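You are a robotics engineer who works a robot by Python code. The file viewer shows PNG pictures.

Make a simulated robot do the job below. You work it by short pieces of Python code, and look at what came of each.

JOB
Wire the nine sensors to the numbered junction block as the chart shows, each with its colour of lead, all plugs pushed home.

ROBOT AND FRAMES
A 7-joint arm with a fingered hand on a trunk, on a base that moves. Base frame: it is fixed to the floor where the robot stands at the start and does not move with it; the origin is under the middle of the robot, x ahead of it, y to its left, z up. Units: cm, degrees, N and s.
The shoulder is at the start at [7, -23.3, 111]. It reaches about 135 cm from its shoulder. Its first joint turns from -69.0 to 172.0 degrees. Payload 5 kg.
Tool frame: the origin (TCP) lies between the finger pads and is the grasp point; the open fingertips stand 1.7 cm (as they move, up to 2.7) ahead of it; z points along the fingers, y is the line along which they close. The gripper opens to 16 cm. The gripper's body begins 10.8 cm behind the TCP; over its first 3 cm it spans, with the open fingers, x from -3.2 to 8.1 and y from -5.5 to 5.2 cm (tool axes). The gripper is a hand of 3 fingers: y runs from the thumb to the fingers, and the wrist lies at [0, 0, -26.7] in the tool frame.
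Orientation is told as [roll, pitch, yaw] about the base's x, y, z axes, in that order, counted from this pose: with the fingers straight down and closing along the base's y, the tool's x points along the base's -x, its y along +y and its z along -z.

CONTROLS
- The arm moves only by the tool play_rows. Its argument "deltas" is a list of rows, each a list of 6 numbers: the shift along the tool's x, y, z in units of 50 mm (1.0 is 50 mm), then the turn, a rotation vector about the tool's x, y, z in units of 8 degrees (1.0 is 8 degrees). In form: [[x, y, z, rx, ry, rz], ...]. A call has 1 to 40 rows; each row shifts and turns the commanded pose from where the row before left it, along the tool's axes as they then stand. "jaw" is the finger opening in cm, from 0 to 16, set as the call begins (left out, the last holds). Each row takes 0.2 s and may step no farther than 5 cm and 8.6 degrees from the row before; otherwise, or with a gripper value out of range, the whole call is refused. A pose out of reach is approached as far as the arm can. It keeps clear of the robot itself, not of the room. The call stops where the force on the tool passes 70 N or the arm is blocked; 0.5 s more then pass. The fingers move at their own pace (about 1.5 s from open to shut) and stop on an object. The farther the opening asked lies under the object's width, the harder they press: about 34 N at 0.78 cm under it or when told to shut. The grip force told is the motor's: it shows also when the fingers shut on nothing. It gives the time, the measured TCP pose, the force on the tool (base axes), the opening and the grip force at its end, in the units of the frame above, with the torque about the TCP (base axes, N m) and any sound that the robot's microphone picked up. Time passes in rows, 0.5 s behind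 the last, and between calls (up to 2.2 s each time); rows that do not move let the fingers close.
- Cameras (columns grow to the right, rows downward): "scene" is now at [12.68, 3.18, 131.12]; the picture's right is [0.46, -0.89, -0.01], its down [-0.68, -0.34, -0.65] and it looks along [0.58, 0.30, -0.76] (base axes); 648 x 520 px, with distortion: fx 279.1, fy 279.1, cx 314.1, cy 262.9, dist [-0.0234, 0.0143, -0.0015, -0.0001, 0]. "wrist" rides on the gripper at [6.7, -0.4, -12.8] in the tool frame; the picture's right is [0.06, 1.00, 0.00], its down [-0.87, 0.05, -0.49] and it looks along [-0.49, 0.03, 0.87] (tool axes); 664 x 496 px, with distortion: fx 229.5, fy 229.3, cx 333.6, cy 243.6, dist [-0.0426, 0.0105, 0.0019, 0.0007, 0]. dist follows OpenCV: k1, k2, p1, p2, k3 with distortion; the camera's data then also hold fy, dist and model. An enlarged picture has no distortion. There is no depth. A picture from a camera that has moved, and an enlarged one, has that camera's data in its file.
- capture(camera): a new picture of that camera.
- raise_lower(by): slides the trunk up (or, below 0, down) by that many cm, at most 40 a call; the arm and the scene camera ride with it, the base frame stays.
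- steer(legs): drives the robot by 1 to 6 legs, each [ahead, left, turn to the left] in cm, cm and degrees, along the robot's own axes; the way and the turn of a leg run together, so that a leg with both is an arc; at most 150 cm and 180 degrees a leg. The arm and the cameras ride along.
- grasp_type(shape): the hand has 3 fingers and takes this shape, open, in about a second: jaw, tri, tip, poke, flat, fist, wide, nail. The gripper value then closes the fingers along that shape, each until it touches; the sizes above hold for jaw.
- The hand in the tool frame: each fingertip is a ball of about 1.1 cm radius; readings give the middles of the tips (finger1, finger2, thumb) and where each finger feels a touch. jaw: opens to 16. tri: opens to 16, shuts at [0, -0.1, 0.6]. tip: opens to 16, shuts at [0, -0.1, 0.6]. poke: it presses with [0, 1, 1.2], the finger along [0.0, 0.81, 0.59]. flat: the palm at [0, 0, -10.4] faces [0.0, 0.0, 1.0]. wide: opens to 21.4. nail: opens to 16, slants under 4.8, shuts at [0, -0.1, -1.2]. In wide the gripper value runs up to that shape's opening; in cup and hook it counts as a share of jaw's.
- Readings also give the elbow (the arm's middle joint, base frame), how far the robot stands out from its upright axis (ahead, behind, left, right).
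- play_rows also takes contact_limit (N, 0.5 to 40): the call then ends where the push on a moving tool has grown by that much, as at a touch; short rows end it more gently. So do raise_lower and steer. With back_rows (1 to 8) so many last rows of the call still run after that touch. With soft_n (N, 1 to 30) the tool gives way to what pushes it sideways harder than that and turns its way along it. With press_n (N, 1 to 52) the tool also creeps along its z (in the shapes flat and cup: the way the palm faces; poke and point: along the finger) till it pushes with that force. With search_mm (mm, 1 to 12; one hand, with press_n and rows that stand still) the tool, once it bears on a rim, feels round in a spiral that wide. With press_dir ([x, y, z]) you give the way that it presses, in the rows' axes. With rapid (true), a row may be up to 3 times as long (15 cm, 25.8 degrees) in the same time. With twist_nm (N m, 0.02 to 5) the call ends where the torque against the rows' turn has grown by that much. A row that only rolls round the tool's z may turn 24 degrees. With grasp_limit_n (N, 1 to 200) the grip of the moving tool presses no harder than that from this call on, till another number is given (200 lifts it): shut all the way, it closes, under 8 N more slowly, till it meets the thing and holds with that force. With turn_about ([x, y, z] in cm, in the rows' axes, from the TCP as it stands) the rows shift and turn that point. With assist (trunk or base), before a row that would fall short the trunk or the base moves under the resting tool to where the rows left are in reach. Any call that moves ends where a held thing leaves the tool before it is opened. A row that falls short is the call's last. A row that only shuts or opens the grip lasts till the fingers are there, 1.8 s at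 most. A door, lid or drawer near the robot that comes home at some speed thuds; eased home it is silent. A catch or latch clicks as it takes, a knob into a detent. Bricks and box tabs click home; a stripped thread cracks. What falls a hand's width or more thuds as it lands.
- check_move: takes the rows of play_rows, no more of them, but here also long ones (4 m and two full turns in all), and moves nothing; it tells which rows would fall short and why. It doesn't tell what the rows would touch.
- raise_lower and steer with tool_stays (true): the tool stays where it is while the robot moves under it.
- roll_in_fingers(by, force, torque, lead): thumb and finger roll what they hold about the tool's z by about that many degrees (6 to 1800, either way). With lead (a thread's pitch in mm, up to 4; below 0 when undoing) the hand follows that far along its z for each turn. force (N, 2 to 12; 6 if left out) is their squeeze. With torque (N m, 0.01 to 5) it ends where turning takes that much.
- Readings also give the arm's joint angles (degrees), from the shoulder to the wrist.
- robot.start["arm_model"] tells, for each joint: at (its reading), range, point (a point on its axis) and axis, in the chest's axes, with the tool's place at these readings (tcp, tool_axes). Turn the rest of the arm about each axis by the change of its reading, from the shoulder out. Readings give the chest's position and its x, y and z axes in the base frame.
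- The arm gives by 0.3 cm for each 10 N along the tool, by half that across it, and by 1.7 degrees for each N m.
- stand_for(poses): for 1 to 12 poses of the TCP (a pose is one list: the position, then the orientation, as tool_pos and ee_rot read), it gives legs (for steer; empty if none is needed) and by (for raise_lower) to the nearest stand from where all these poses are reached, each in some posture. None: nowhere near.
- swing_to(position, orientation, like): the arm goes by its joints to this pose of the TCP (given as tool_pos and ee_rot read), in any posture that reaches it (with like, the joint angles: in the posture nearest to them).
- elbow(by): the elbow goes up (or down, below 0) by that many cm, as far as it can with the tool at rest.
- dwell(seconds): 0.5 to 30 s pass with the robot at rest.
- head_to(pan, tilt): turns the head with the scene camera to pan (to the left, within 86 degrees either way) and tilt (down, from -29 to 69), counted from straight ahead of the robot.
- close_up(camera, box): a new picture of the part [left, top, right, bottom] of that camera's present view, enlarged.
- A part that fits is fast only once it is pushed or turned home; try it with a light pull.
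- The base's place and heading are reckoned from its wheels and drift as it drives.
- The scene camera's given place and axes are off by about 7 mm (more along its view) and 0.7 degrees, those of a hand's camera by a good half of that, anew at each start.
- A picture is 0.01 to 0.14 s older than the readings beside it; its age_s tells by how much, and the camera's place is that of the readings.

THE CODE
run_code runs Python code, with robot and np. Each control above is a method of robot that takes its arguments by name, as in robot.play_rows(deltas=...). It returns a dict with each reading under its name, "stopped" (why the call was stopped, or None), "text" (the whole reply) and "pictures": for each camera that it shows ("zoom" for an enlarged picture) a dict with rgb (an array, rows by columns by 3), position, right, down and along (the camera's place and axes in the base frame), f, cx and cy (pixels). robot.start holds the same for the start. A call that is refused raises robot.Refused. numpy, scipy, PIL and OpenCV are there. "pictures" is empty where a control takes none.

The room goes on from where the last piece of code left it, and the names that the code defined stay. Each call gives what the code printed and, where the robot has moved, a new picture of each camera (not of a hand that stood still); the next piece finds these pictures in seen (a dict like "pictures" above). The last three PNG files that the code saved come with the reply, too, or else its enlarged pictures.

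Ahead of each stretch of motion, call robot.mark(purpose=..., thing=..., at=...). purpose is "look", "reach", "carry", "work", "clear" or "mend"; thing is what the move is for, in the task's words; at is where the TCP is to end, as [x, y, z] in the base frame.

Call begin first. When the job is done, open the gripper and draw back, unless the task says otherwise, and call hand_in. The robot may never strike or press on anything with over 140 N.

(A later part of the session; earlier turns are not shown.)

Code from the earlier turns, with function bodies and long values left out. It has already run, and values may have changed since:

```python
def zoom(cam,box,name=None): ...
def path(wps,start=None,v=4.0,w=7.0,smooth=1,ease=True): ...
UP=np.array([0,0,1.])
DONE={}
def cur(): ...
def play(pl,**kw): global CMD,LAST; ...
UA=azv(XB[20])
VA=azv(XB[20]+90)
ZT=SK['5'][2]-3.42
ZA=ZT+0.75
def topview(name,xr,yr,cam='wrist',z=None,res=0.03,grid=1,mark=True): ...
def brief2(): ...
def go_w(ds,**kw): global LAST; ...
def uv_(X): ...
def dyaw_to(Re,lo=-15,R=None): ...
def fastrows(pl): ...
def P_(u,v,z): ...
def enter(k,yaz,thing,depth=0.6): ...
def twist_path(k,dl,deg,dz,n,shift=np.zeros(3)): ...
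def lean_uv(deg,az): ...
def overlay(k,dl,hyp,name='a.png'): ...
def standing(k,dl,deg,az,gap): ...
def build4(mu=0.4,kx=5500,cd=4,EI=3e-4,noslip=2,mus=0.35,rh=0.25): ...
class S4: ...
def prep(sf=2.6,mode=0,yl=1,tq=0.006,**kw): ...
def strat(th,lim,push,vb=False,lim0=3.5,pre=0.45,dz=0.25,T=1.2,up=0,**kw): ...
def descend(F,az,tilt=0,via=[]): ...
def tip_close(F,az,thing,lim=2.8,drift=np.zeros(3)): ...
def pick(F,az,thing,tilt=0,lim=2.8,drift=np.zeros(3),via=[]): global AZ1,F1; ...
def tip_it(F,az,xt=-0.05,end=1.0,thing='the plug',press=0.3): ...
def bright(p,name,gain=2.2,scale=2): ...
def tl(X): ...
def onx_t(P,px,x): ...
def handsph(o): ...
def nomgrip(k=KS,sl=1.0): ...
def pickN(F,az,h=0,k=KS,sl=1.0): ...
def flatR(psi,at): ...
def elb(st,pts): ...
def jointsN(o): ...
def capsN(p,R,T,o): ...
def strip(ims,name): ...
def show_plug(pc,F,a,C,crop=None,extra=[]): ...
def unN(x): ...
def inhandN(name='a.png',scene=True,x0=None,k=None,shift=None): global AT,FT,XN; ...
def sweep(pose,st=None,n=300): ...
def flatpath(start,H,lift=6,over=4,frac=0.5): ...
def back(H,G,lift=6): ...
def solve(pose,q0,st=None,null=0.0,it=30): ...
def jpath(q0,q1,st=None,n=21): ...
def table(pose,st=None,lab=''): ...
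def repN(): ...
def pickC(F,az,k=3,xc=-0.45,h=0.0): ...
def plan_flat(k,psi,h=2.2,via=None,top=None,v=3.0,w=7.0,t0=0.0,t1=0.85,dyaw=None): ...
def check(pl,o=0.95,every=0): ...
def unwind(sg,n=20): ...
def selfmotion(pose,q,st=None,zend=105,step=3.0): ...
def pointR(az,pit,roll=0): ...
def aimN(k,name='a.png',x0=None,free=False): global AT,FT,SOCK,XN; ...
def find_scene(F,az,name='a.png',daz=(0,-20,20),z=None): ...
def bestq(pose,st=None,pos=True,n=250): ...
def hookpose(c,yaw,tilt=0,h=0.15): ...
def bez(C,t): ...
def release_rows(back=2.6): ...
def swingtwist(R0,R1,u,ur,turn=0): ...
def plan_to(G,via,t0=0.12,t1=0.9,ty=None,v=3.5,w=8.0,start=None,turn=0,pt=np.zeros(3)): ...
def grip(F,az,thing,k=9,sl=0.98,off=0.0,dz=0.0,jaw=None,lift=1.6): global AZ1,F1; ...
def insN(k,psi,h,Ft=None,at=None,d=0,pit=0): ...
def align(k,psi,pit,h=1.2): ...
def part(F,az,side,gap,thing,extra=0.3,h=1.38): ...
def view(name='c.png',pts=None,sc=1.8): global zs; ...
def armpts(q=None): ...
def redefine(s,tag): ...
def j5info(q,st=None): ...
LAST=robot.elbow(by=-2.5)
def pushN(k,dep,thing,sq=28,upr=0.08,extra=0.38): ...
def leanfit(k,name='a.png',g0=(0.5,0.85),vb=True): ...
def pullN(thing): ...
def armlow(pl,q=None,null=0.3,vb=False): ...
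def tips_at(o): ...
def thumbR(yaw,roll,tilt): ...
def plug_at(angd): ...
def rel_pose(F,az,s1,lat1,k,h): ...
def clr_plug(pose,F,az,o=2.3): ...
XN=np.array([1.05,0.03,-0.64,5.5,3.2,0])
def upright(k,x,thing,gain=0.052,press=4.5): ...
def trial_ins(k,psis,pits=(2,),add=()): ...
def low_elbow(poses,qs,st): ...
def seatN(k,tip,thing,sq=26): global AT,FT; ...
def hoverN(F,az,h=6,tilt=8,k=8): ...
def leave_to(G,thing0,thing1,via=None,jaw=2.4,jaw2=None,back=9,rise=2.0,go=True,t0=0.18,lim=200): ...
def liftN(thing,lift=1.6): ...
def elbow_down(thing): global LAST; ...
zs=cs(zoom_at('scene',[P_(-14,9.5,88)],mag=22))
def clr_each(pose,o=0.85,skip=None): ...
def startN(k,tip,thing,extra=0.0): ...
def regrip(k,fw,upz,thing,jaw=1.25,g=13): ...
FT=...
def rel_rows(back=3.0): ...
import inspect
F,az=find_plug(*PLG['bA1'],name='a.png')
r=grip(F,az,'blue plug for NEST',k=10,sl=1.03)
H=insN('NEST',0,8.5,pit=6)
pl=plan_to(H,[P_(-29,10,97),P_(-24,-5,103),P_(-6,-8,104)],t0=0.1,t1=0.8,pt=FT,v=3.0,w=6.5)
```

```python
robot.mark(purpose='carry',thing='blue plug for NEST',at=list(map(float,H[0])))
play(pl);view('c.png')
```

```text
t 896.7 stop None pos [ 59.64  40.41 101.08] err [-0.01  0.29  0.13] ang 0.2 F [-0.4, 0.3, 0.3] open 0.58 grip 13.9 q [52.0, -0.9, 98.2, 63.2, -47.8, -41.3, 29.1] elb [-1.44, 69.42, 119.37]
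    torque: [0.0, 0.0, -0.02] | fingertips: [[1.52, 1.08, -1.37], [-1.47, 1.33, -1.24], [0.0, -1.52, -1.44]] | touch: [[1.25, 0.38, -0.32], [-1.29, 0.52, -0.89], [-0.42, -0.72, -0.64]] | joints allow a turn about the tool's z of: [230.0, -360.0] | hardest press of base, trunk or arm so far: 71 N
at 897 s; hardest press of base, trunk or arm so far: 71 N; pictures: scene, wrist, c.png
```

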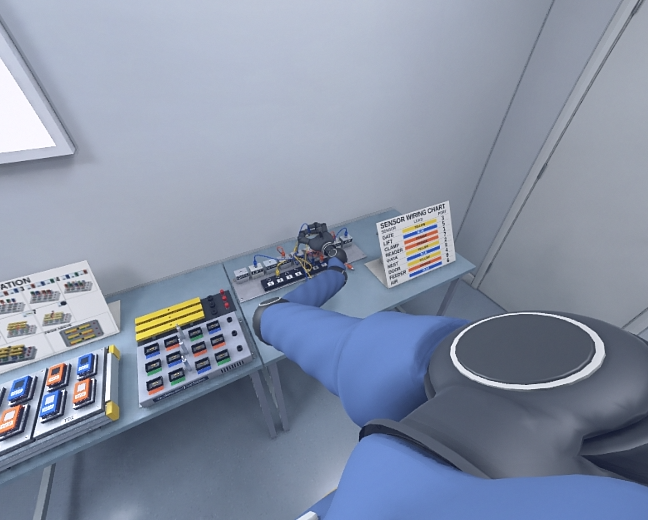

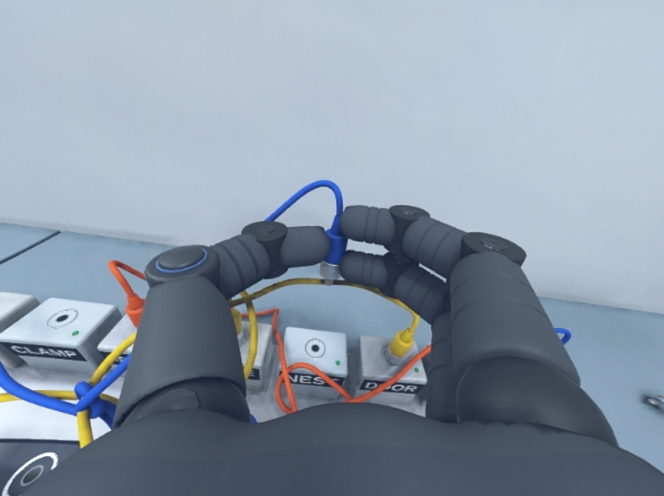

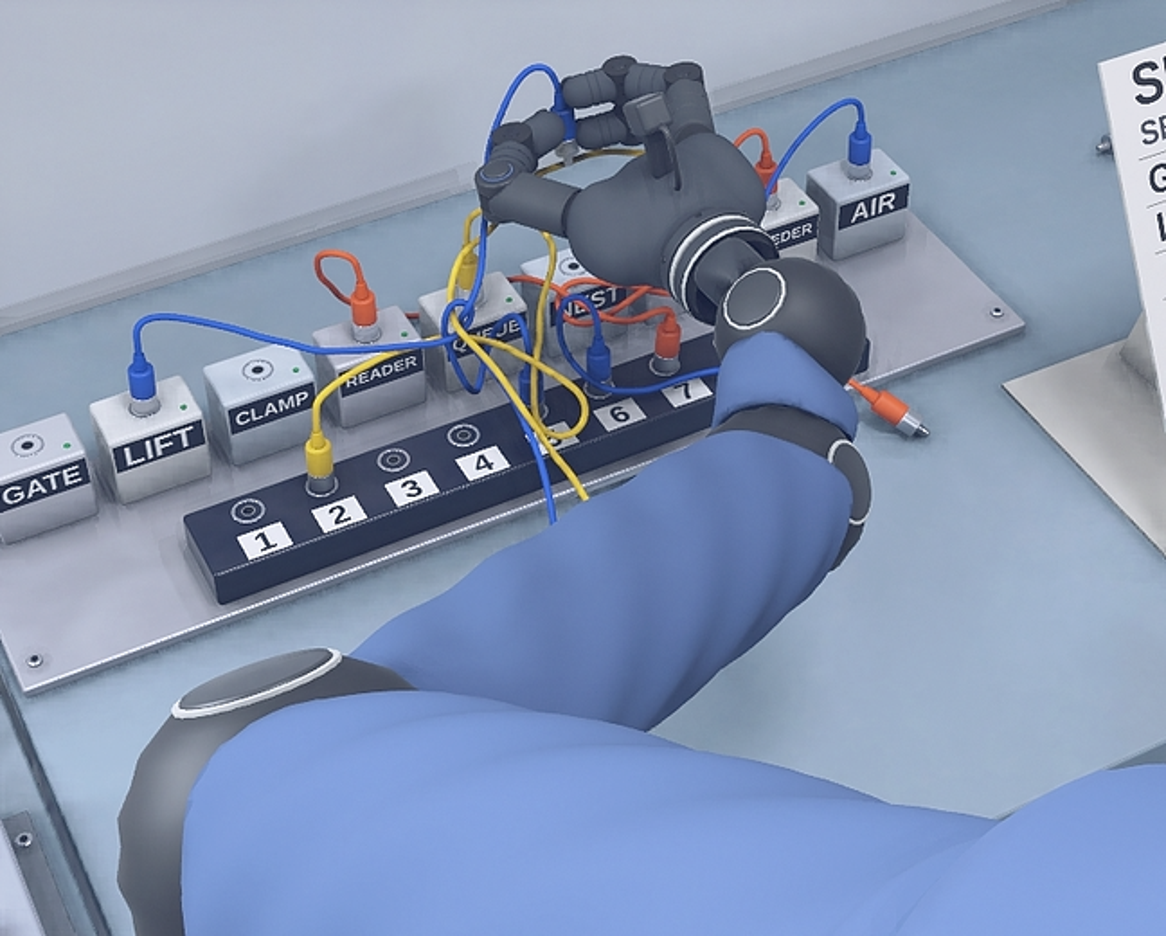

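```python
zz=zoom('wrist',[213,165,453,345]);bright(zz,'b.png',1.2,1.5)
view('c.png',[P_(4,10,106),P_(-16,10,ZT+4),P_(4,-16,106),P_(-12,-16,ZT+4)],sc=1.8)
inhandN(x0=list(XN[:5]),scene=True);print(XN)
```

```text
in hand: s2 0.98 y -0.00 z -0.70 skew 4.8 pitch 3.0 shift [0.08 0.08] score 0.47 | tip [-3.31 -0.28 -0.87]
[ 0.98 -0.   -0.7   4.82  3.02  0.08  0.08]
at 902 s; hardest press of base, trunk or arm so far: 71 N; pictures: b.png, c.png, a.png
```

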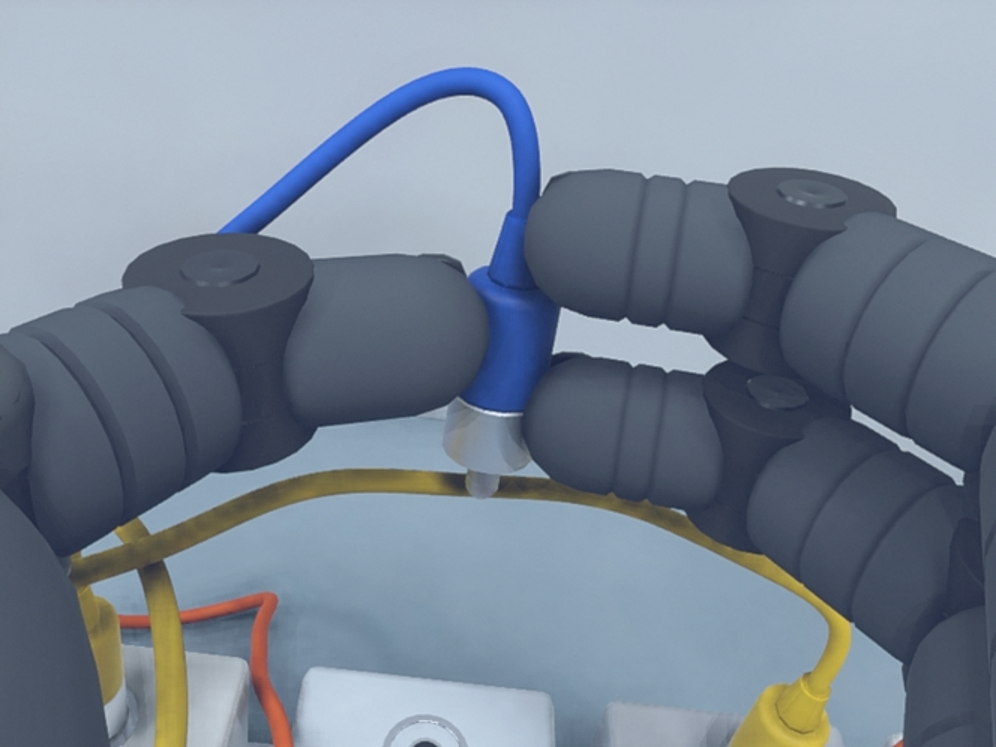

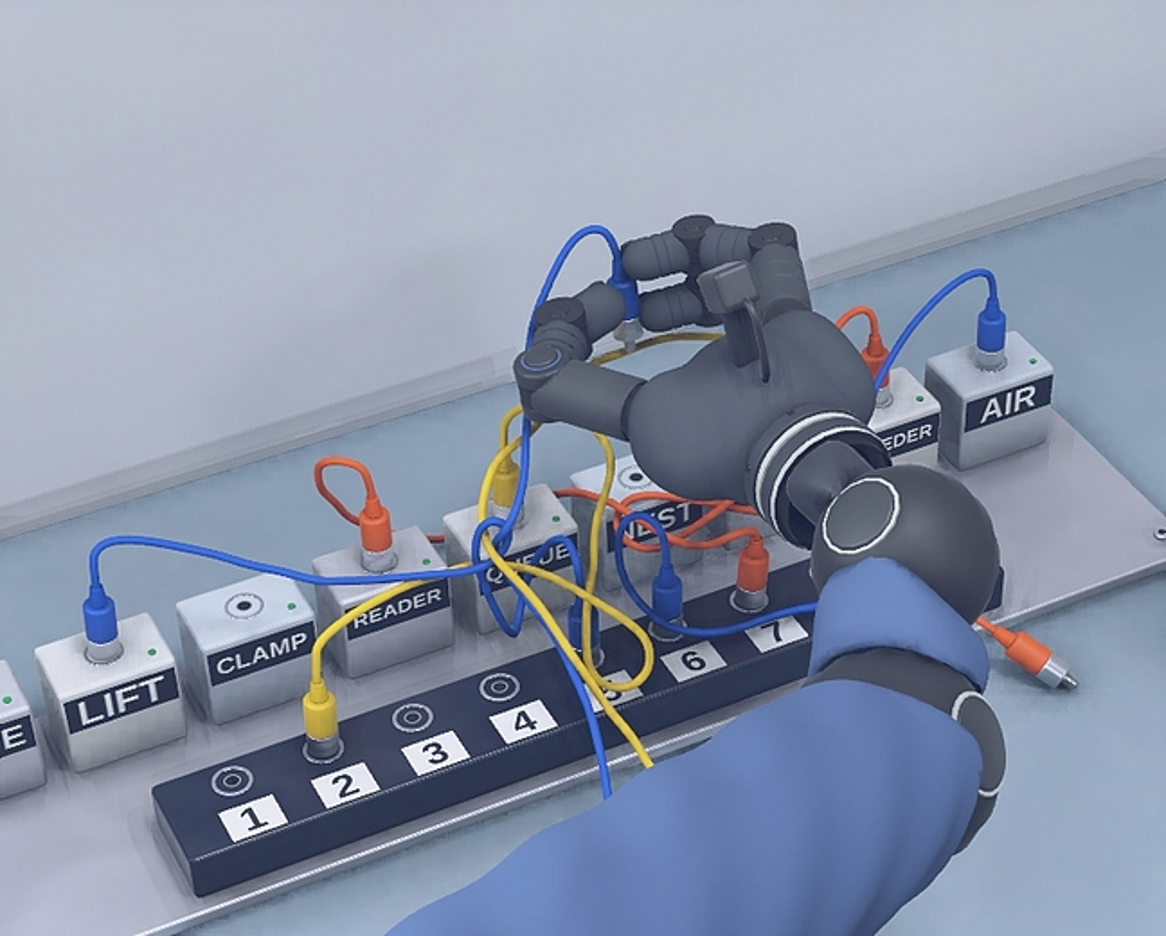

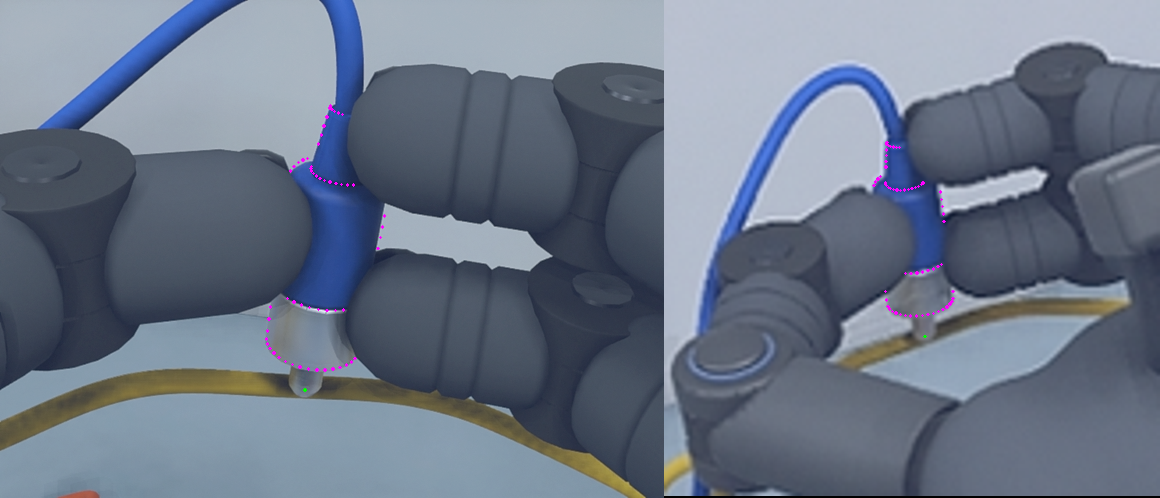

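```python
robot.mark(purpose='carry',thing='blue plug for NEST',at=list(map(float,cur()[0]+UP*1.3)))
go_w([UP*0.5,UP*0.5,UP*0.3,0*UP]);brief2()
zz=zoom('wrist',[163,165,503,420]);bright(zz,'b.png',1.2,1.5)
view('c.png',[P_(4,10,106),P_(-16,10,ZT+4),P_(4,-16,106),P_(-12,-16,ZT+4)],sc=1.8)
```

```text
t 906.5 None h [20.17 17.23 18.39] p [ 59.57  40.54 102.43] F [0.0, 0.1, -1.3] op 0.54 14.1 tips [[1.52, 1.08, -1.37], [-1.47, 1.33, -1.24], [0.0, -1.52, -1.44]] touch [[1.21, 0.42, -0.42], [-1.4, 0.52, -0.9], [-0.46, -0.69, -0.6]]
at 908 s; hardest press of base, trunk or arm so far: 71 N; pictures: scene, wrist, b.png, c.png
```

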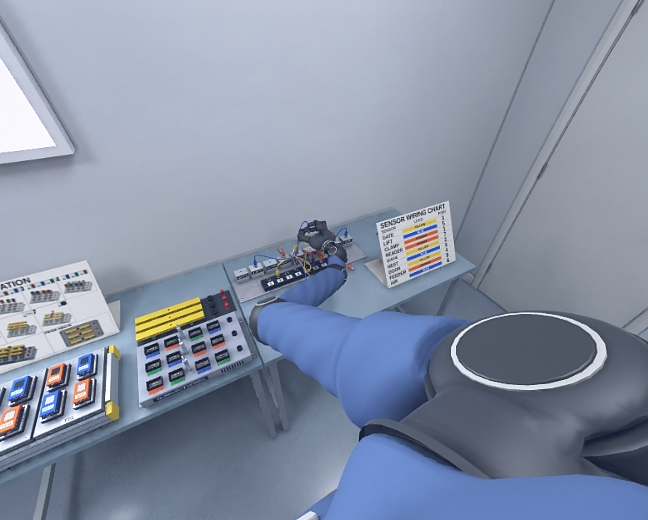

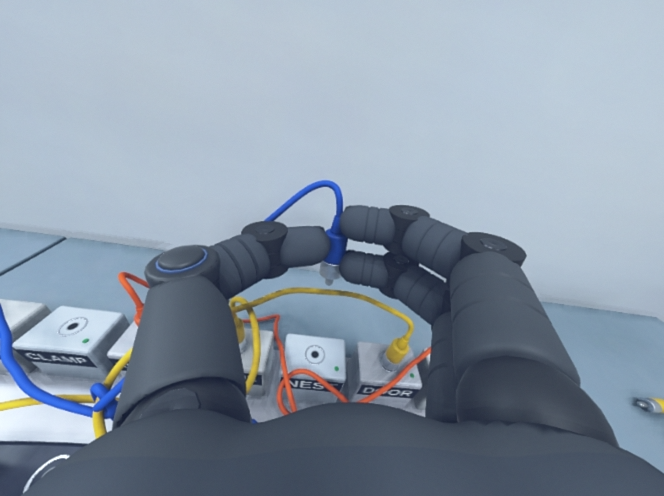

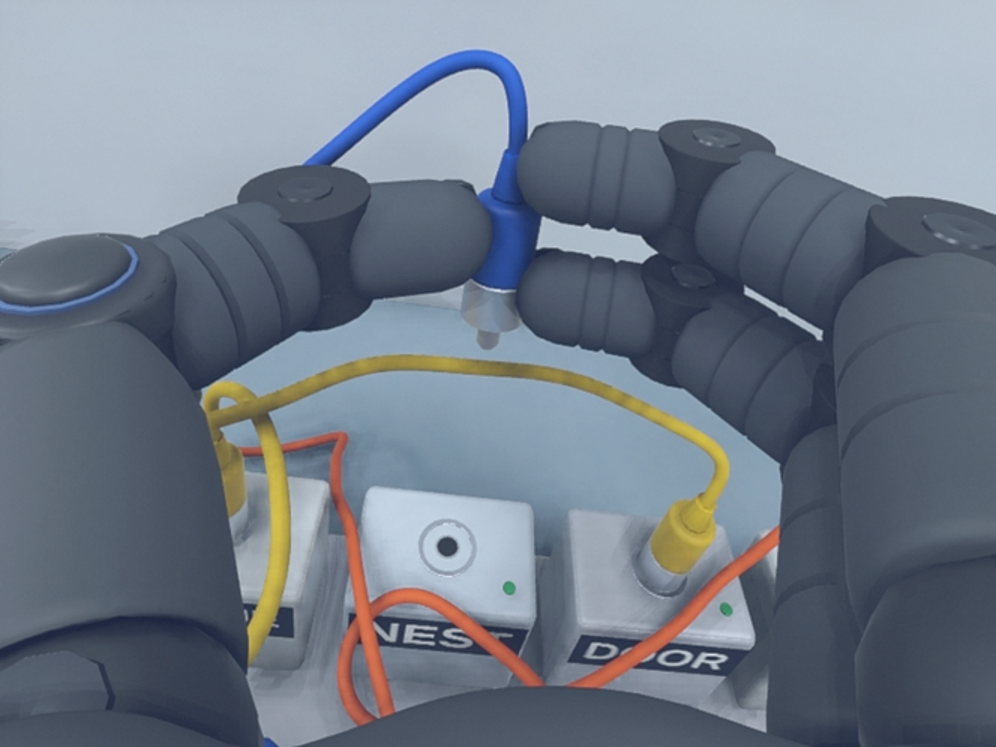

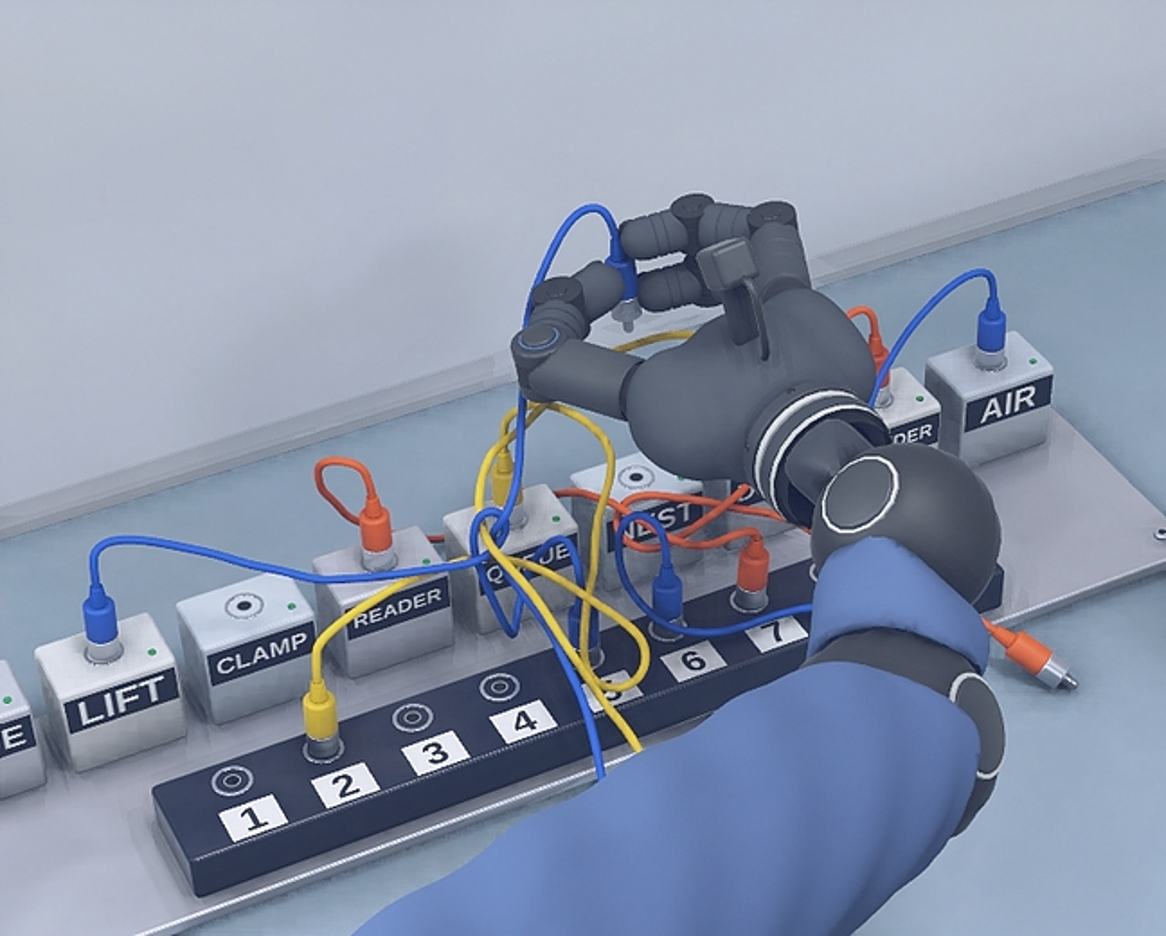

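```python
H=insN('NEST',0,2.2,pit=6);p,R=cur()
W=[(p-UA*1.7-UP*0.5,R),(p-UA*2.4-UP*2.0,R),(H[0]-UA*2.3+UP*3.2,H[1]),(H[0]-UA*1.8+UP*1.0,H[1]),H]
pl=path(W,v=1.3,w=4);armlow(pl);ok,pc=check(pl,o=0.8);print(clr_each(insN('NEST',0,0.05,pit=6)))
if ok:
    robot.mark(purpose='carry',thing='blue plug for NEST',at=list(map(float,H[0])))
    play(pl,contact_limit=8)
    view('c.png',[P_(4,10,100),P_(-16,10,ZT+2),P_(4,-16,100),P_(-12,-16,ZT+2)],sc=1.8)
    zz=zoom('wrist',[213,165,453,345]);bright(zz,'b.png',1.2,1.5);tip=aimN('NEST',free=True)
```

```text
j5 low 93.6 margin 22(j2) chart 21.5 err 0.0 q [ 46.   4.  96.  50. -49. -30.  30.] elbow [ -3.  64. 115.]
10 rows {'table': 6.93, 'wall': 16.7, 'sens': 2.31, 'block': 4.04, 'chart': 16.51, 'plugs': 1.14} | every row is in reach
{'7': [1.49, 0.79, 0.61], 'QUEUE': [0.87, 0.77, 1.61], '6': [1.37, 0.83, 0.49], '5': [1.85, 1.07, 0.65], 'DOOR': [0.96, 1.08, 1.57]}
t 915.9 stop None pos [59.52 40.2  94.4 ] err [-0.08  0.09 -0.14] ang 0.5 F [-0.6, -0.5, 0.6] open 0.54 grip 13.4 q [48.3, 3.3, 100.6, 51.7, -50.2, -34.9, 26.5] elb [-2.59, 65.13, 116.9]
    torque: [0.02, 0.01, 0.08] | fingertips: [[1.52, 1.08, -1.37], [-1.47, 1.33, -1.24], [0.0, -1.52, -1.44]] | touch: [[1.16, 0.41, -0.41], [-1.4, 0.6, -0.91], [-0.39, -0.65, -0.62]] | joints allow a turn about the tool's z of: [210.0, -360.0] | hardest press of base, trunk or arm so far: 71 N
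rings [-0.14  0.25] 5696 [-0.11  0.04] 1068
s2 1.12 y 0.01 z -0.38 skew 5.1 pitch 6.0 lam 0.00 score 0.30 | tip-socket u,v,z [ 0.13 -0.16  0.93] lean u,v [ 9.4 -0.2]
at 917 s; hardest press of base, trunk or arm so far: 71 N; pictures: scene, wrist, c.png, b.png, a.png
```

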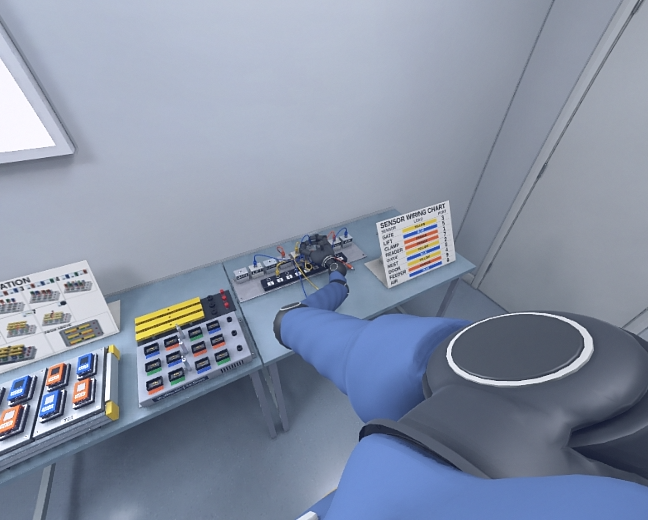

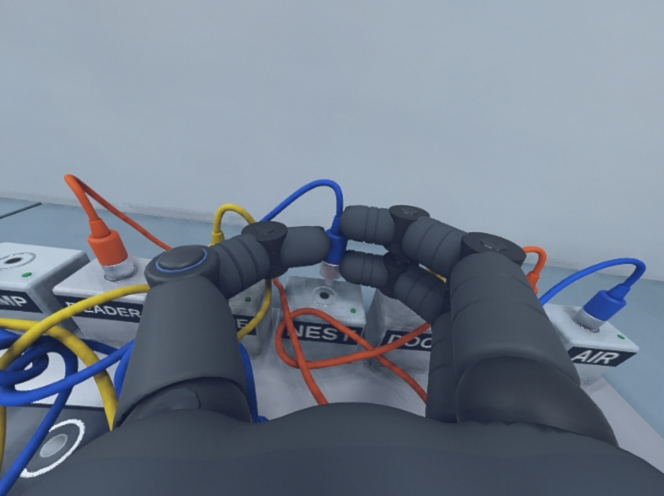

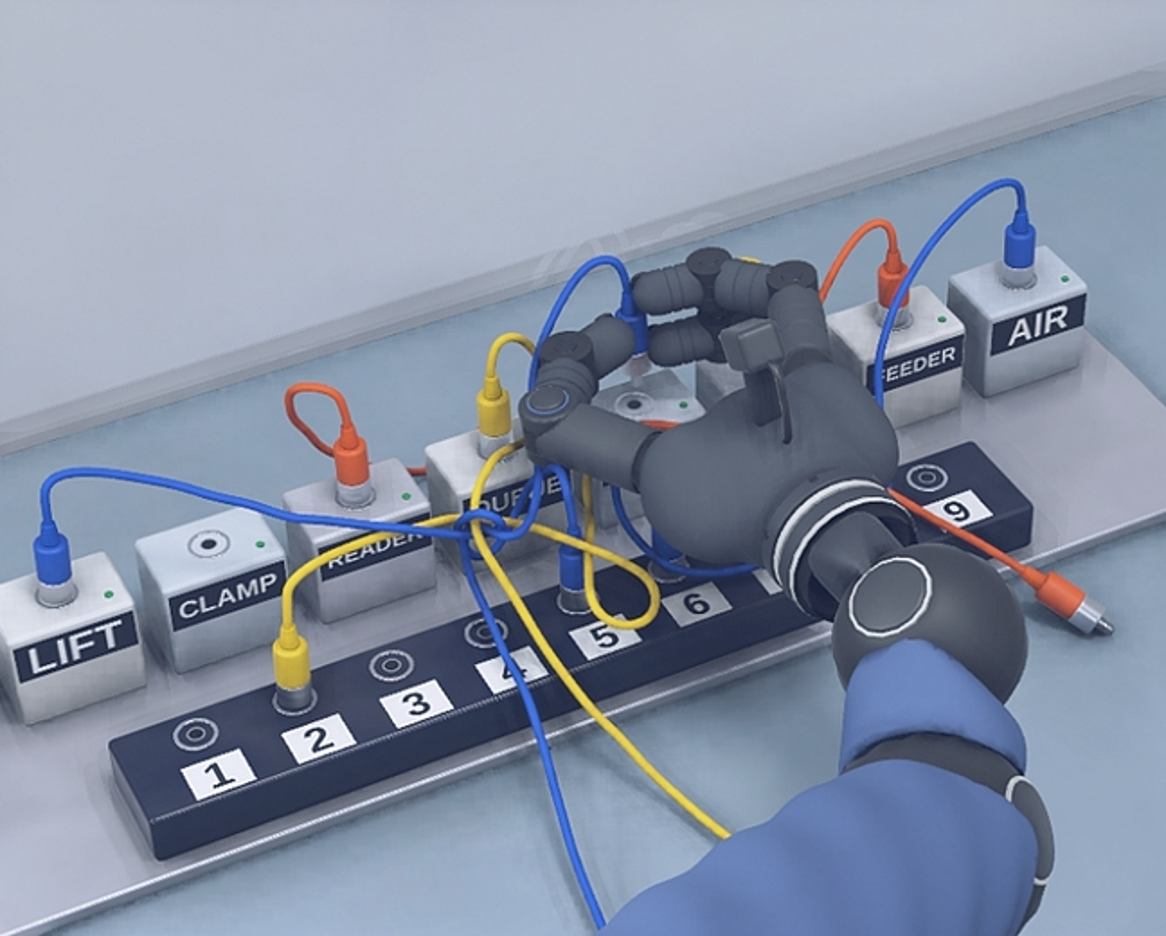

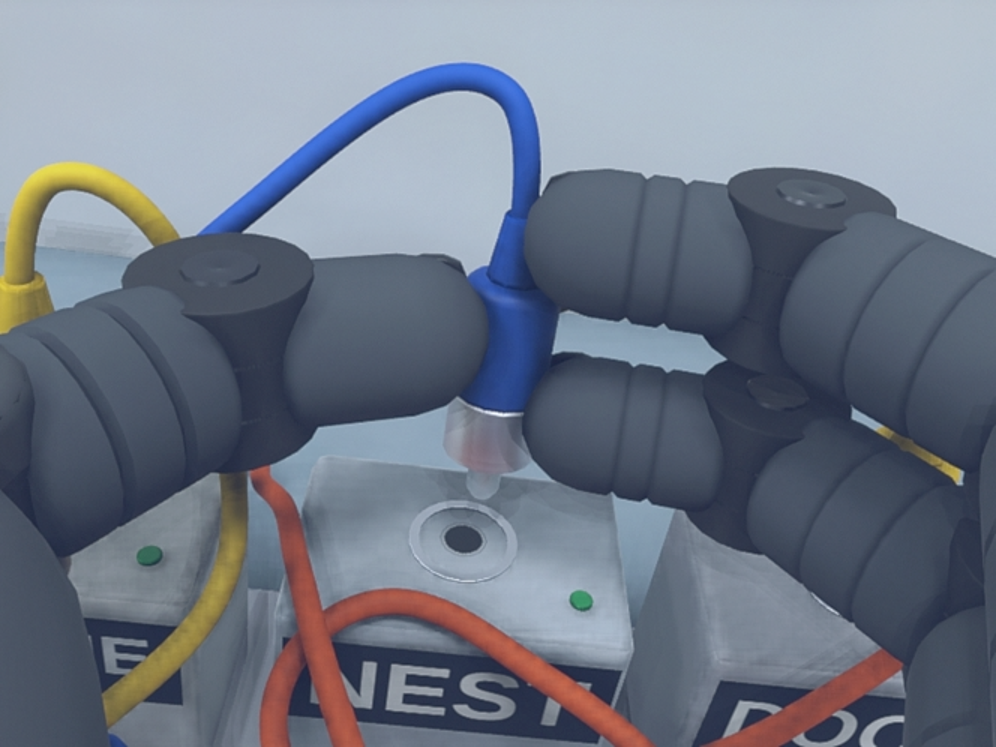

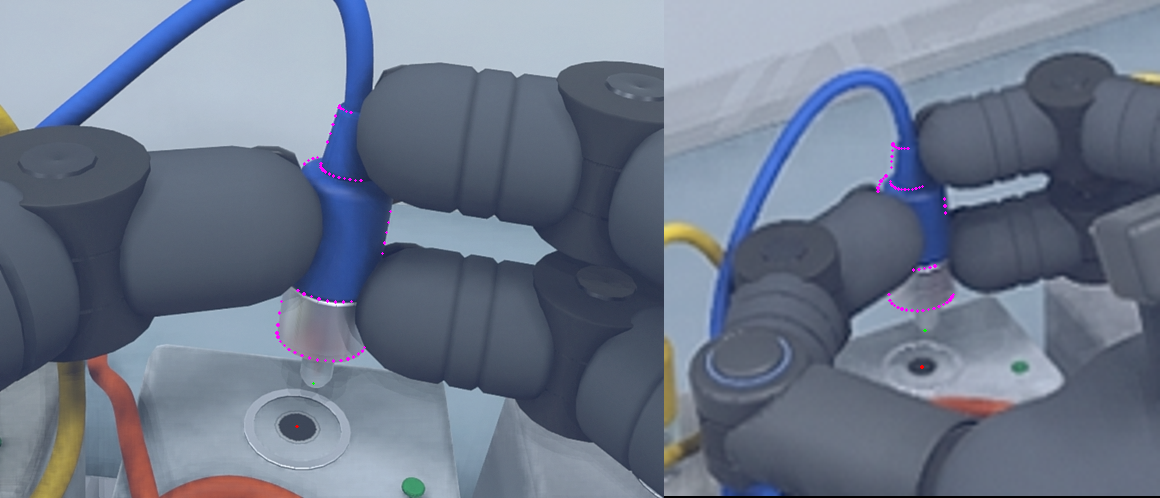

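```python
src=inspect.getsource(aimN).replace("free=False,scene=True)","free=False,scene=True,thr=2500)").replace("rs[2]>2500","rs[2]>thr")
redefine(src,'aimN2')
tip=aimN('NEST',free=True,thr=800,x0=np.array([0.98,0,-0.7,4.8,3,0]));print(XN)
tip=aimN('NEST',free=False,thr=800,x0=np.array([0.98,0,-0.7,4.8,3,0]));print(XN)
```

```text
rings [-0.14  0.25] 5123 [-0.11  0.04] 1064
s2 0.98 y 0.03 z -0.59 skew 2.9 pitch 2.7 lam 0.07 score 0.41 | tip-socket u,v,z [ 0.07 -0.31  1.1 ] lean u,v [6.2 2. ]
[ 0.98  0.03 -0.59  2.93  2.75  0.07]
rings [-0.14  0.25] 5170 [-0.11  0.04] 1071
s2 0.94 y 0.02 z -0.67 skew 2.9 pitch 1.8 lam -0.03 score 0.40 | tip-socket u,v,z [ 0.13 -0.31  1.07] lean u,v [5.2 2. ]
[ 0.94  0.02 -0.67  2.93  1.8  -0.03]
at 917 s; hardest press of base, trunk or arm so far: 71 N; pictures: a.png
```

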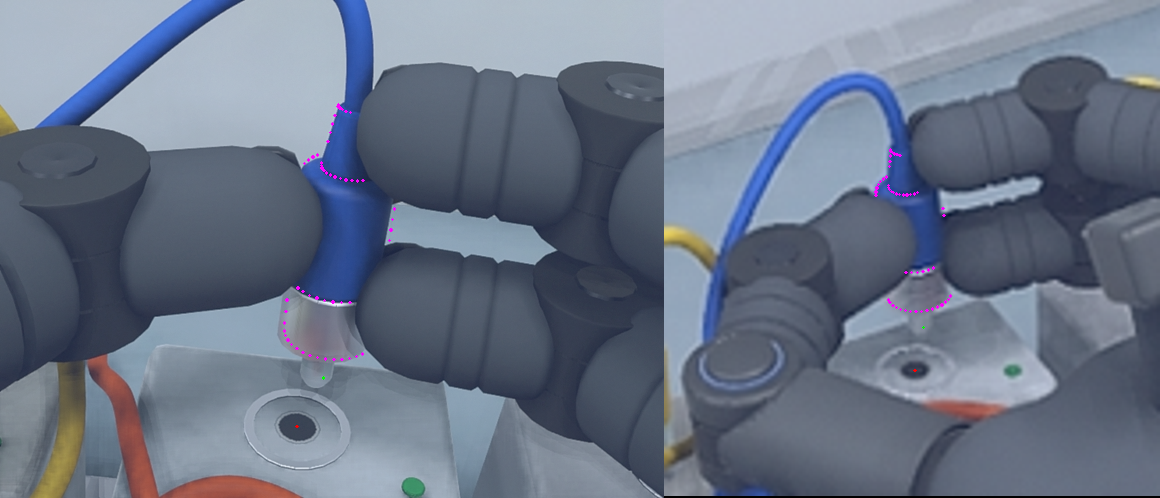

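```python
XN=np.array([0.98,0,-0.68,5.0,3.0,0]);FT,AT=unN(XN);p,R=cur();tip=p+R@(FT+AT*0.95)-SOCK;print(tip@UA,tip@VA,tip[2],np.degrees([-R@AT@UA,-R@AT@VA]))
r=seatN('NEST',tip,'blue plug into NEST',sq=24);print(r,DONE)
```

```text
0.050786724675416096 -0.16712790734178393 1.0867029698467832 [ 6.42 -0.08]
started: depth 0.16 [1.13, -0.7, 8.01] stopped in row 8: the force on the tool changed by as much as was asked; the commanded pose now lies on the row's line, as far along as the tool got [[1.1, 0.42, -0.43], [-1.34, 0.63, -0.84], [-0.45, -0.61, -0.63]] ['hardest press of base, trunk or arm so far: 71 N', "stopped in row 8: the force on the tool changed by as much as was asked; the commanded pose now lies on the row's line, as far along as the tool got"]
ring [-0.05  0.08  0.02] 2228 in hand [ 1.09  0.02 -0.32  4.49  6.86  0.  ]
lean 10.2 0.2 gap 0.61
moved [-0.31 -0.01  0.04] [3.7, 0.0, 4.4] 0.49 ['hardest press of base, trunk or arm so far: 71 N'] [[1.19, 0.3, -0.45], [-1.21, 0.51, -0.53], [-0.4, -0.75, -0.5]]
score 0.348 lean away 4.4 left 1.5 gap 0.61 dl -0.01
score 0.348 lean away 4.4 left 1.5 gap 0.61 dl -0.01
score 0.347 lean away 4.5 left 1.4 gap 0.61 dl -0.00
ring [-0.01  0.08  0.02] 2119 in hand [ 1.13 -0.01 -0.28  3.23  1.19  0.  ]
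pushed: depth 1.06 [0.17, 1.54, 12.15] None ['heard: snap', 'hardest press of base, trunk or arm so far: 71 N'] [[1.1, 0.32, -0.36], [-1.24, 0.61, -0.36], [-0.41, -0.63, -0.44]]
pull [2.66, 2.04, -4.78] rose -0.01 None ['hardest press of base, trunk or arm so far: 71 N']
True {'READER': 'o', '7': 'o', 'QUEUE': 'y', '2': 'y', '6': 'b', 'FEEDER': 'o', 'AIR': 'b', 'LIFT': 'b', '5': 'b', 'DOOR': 'y', 'NEST': 'b'}
at 926 s; hardest press of base, trunk or arm so far: 71 N; pictures: scene, wrist, a.png, b.png
```

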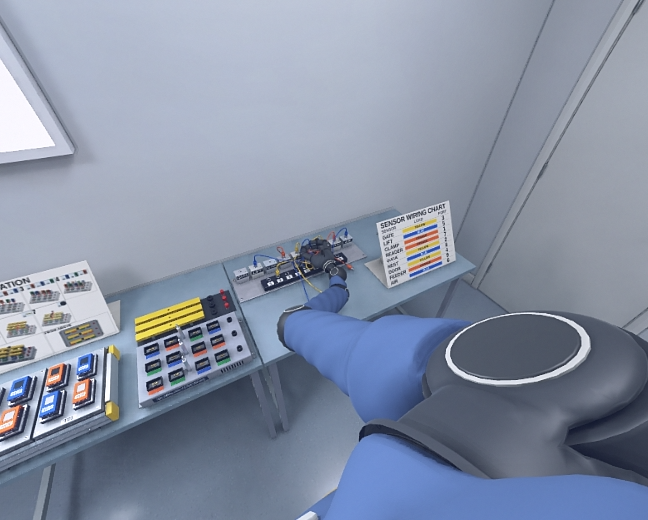

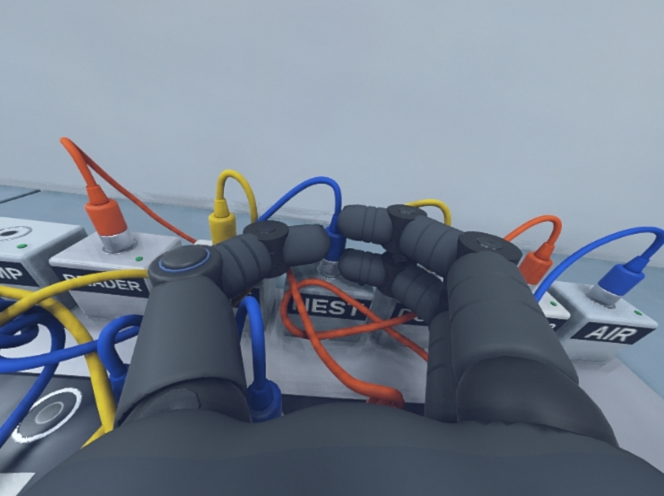

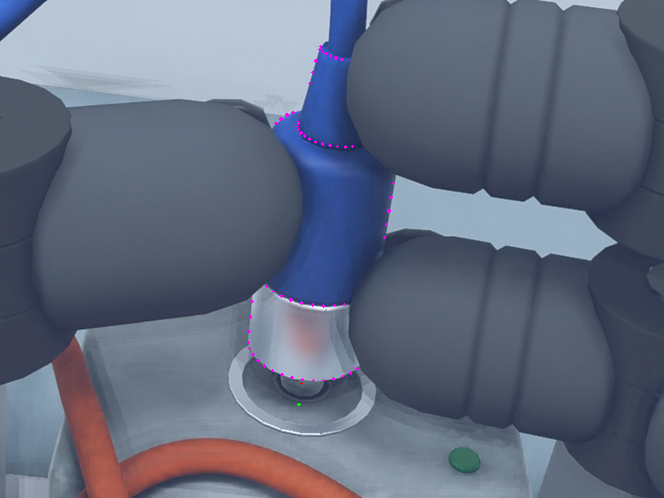

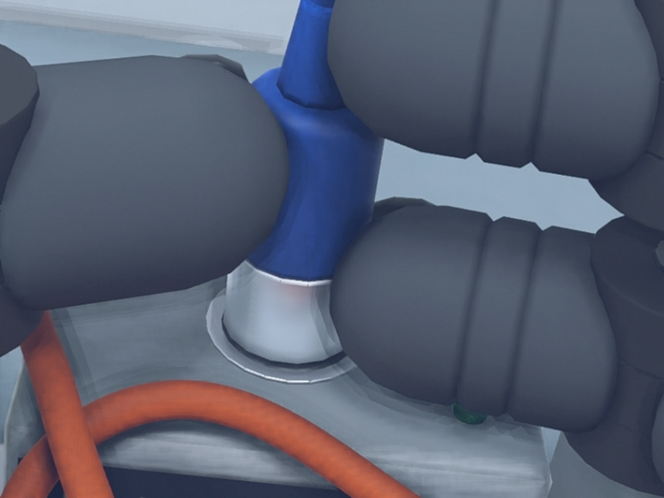

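```python
print(cur()[0], LAST['opening'], DONE)
view('c.png',[P_(5,22,97),P_(-36,18,ZT),P_(3,-30,97),P_(-36,-24,ZT)])
```

```text
[58.87 40.03 92.45] 0.04 {'READER': 'o', '7': 'o', 'QUEUE': 'y', '2': 'y', '6': 'b', 'FEEDER': 'o', 'AIR': 'b', 'LIFT': 'b', '5': 'b', 'DOOR': 'y', 'NEST': 'b'}
at 926 s; hardest press of base, trunk or arm so far: 71 N; pictures: c.png
```

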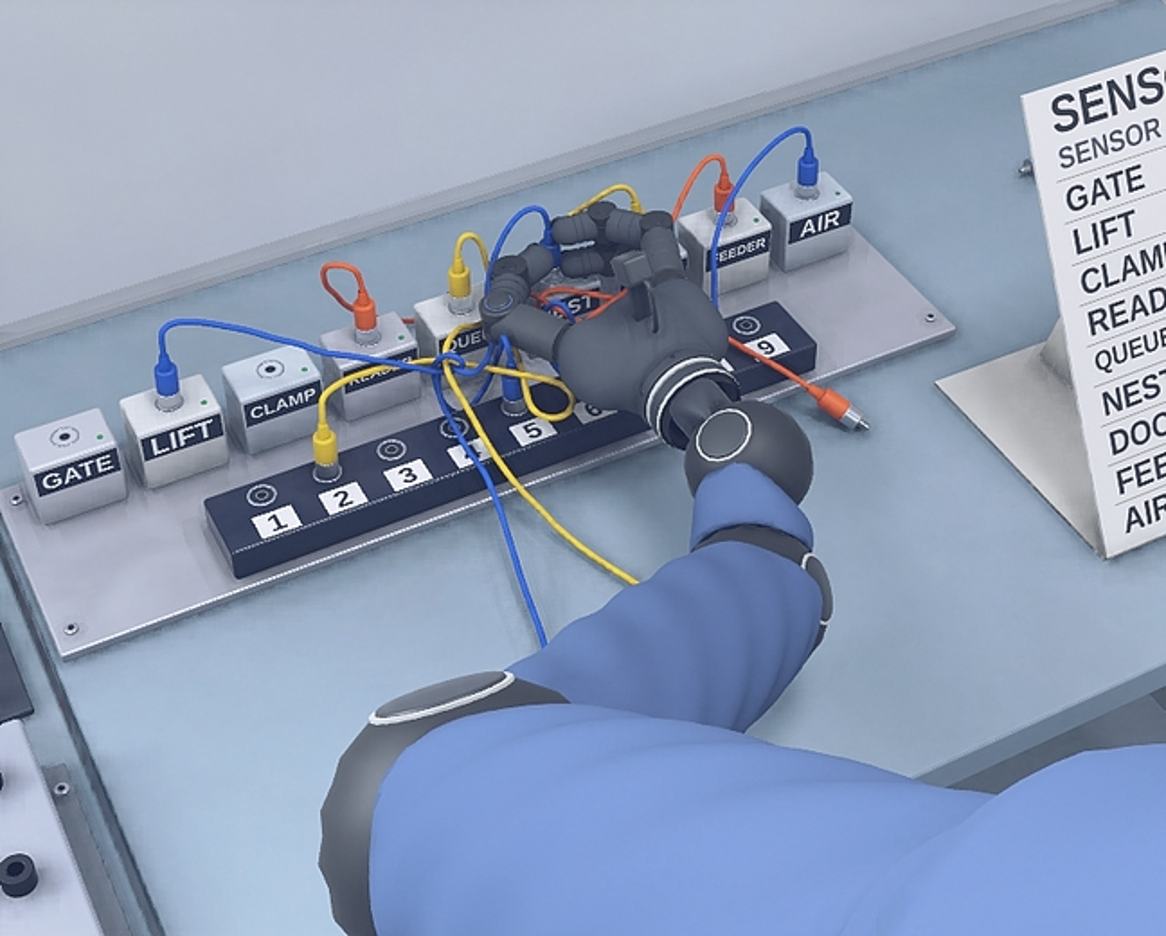

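```python
def bp(pic,u,v,z,sc=1.8):
    d=np.array(pic['along'])+np.array(pic['right'])*(u/sc-pic['cx'])/pic['f']+np.array(pic['down'])*(v/sc-pic['cy'])/pic['f'];o=np.array(pic['position']);return o+d*(z-o[2])/d[2]
for u,v in [(545,645),(525,575),(636,582),(580,548)]:
    for z in (84.5,86): P=bp(zs,u,v,z);print(u,v,z,P.round(1),np.round(uv_(P),1))
G=hoverN((27.0,48.8,ZA),183,h=7,tilt=5,k=10)
RELUP=True
leave_to(G,'blue plug in NEST','blue plug for port 8',via=[P_(-22,-3,103),G[0]+UP*7],jaw=2.0,jaw2=2.6,back=8,rise=4,go=False)
```

```text
545 645 84.5 [31.3 50.3 84.5] [-25.9   6.7]
545 645 86 [30.  50.7 86. ] [-27.    7.2]
525 575 84.5 [37.2 49.5 84.5] [-20.1   5.2]
525 575 86 [35.8 49.9 86. ] [-21.4   5.8]
636 582 84.5 [34.1 43.2 84.5] [-23.9  -0.7]
636 582 86 [32.9 43.7 86. ] [-25.1  -0. ]
580 548 84.5 [38.1 45.5 84.5] [-19.7   1.1]
580 548 86 [36.8 46.  86. ] [-20.9   1.7]
j5 low 91.9 margin 8(j2) chart 21.4 err 0.0 q [  17.    6.   29.   93.   -7. -106.   74.] elbow [-22.  57. 102.]
20 rows {'table': 5.04, 'wall': 17.37, 'sens': 0.26, 'block': 2.06, 'chart': 16.21, 'plugs': 0.3} | every row is in reach
after release {'table': 6.97, 'wall': 20.63, 'sens': 3.64, 'block': 5.41, 'chart': 15.98, 'plugs': 2.17}
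at 926 s; hardest press of base, trunk or arm so far: 71 N; pictures: scene, wrist
```

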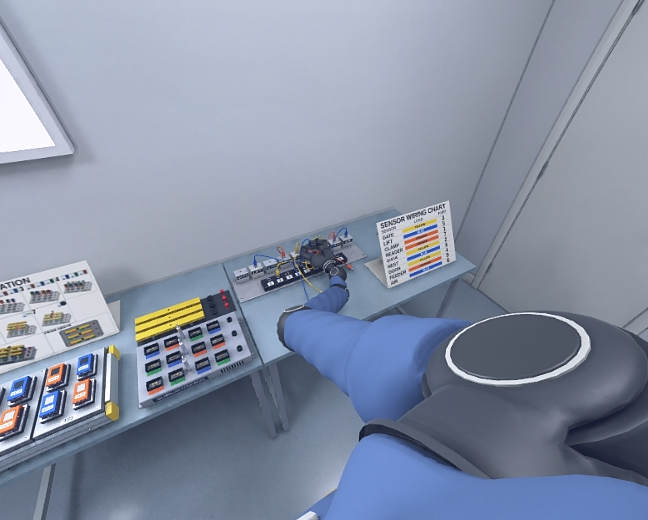

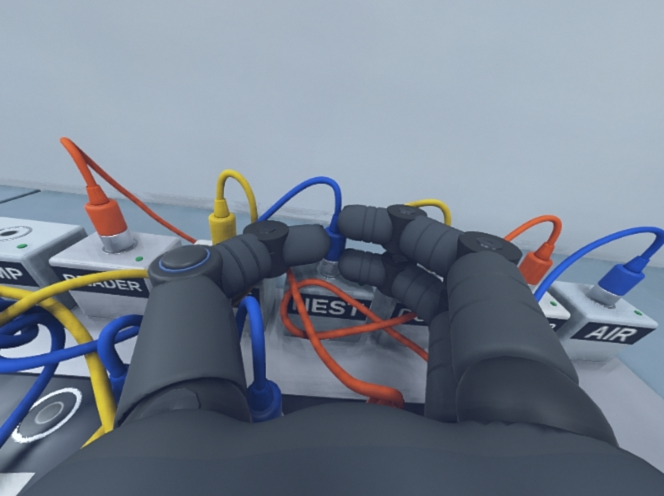

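```python
G=hoverN((26.0,51.0,ZA),175,h=6,tilt=5,k=10)
r=leave_to(G,'blue plug in NEST','blue plug for port 8',via=[P_(-22,-3,103),G[0]+UP*7],jaw=2.0,jaw2=2.3,back=8,rise=4);print(r)
view('c.png');topview('b.png',(18,44),(34,66))
```

```text
j5 low 91.9 margin 8(j2) chart 21.4 err 0.0 q [  16.    6.   26.   94.   -2. -106.   80.] elbow [-24.  57. 102.]
20 rows {'table': 5.04, 'wall': 17.37, 'sens': 0.26, 'block': 2.06, 'chart': 16.25, 'plugs': 0.3} | every row is in reach
after release {'table': 5.95, 'wall': 20.65, 'sens': 3.64, 'block': 5.41, 'chart': 16.13, 'plugs': 2.17}
t 928.6 stop None pos [55.67 39.62 95.56] err [-0.02 -0.01  0.21] ang 0.4 F [-0.3, -0.5, -0.4] open 2.05 grip 0.0 q [48.4, 0.2, 102.7, 59.8, -54.9, -38.5, 30.9] elb [-3.62, 67.71, 116.42]
    torque: [0.0, 0.0, 0.0] | fingertips: [[1.46, 2.11, -1.19], [-1.46, 2.17, -1.19], [-0.01, -2.2, -1.27]] | joints allow a turn about the tool's z of: [200.0, -360.0] | hardest press of base, trunk or arm so far: 71 N
t 933.8 stop None pos [28.28 50.87 89.97] err [ 0.06 -0.06  0.13] ang 0.3 F [0.8, -0.4, -0.1] open 2.23 grip 0.1 q [17.2, 3.6, 30.8, 94.3, -16.4, -106.3, 89.7] elb [-23.17, 58.97, 101.8]
    torque: [-0.02, 0.0, 0.01] | fingertips: [[1.54, 2.24, -1.26], [-1.49, 2.18, -1.19], [-0.01, -2.38, -1.27]] | joints allow a turn about the tool's z of: [130.0, -290.0] | hardest press of base, trunk or arm so far: 71 N
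True
at 934 s; hardest press of base, trunk or arm so far: 71 N; pictures: scene, wrist, c.png, b.png
```

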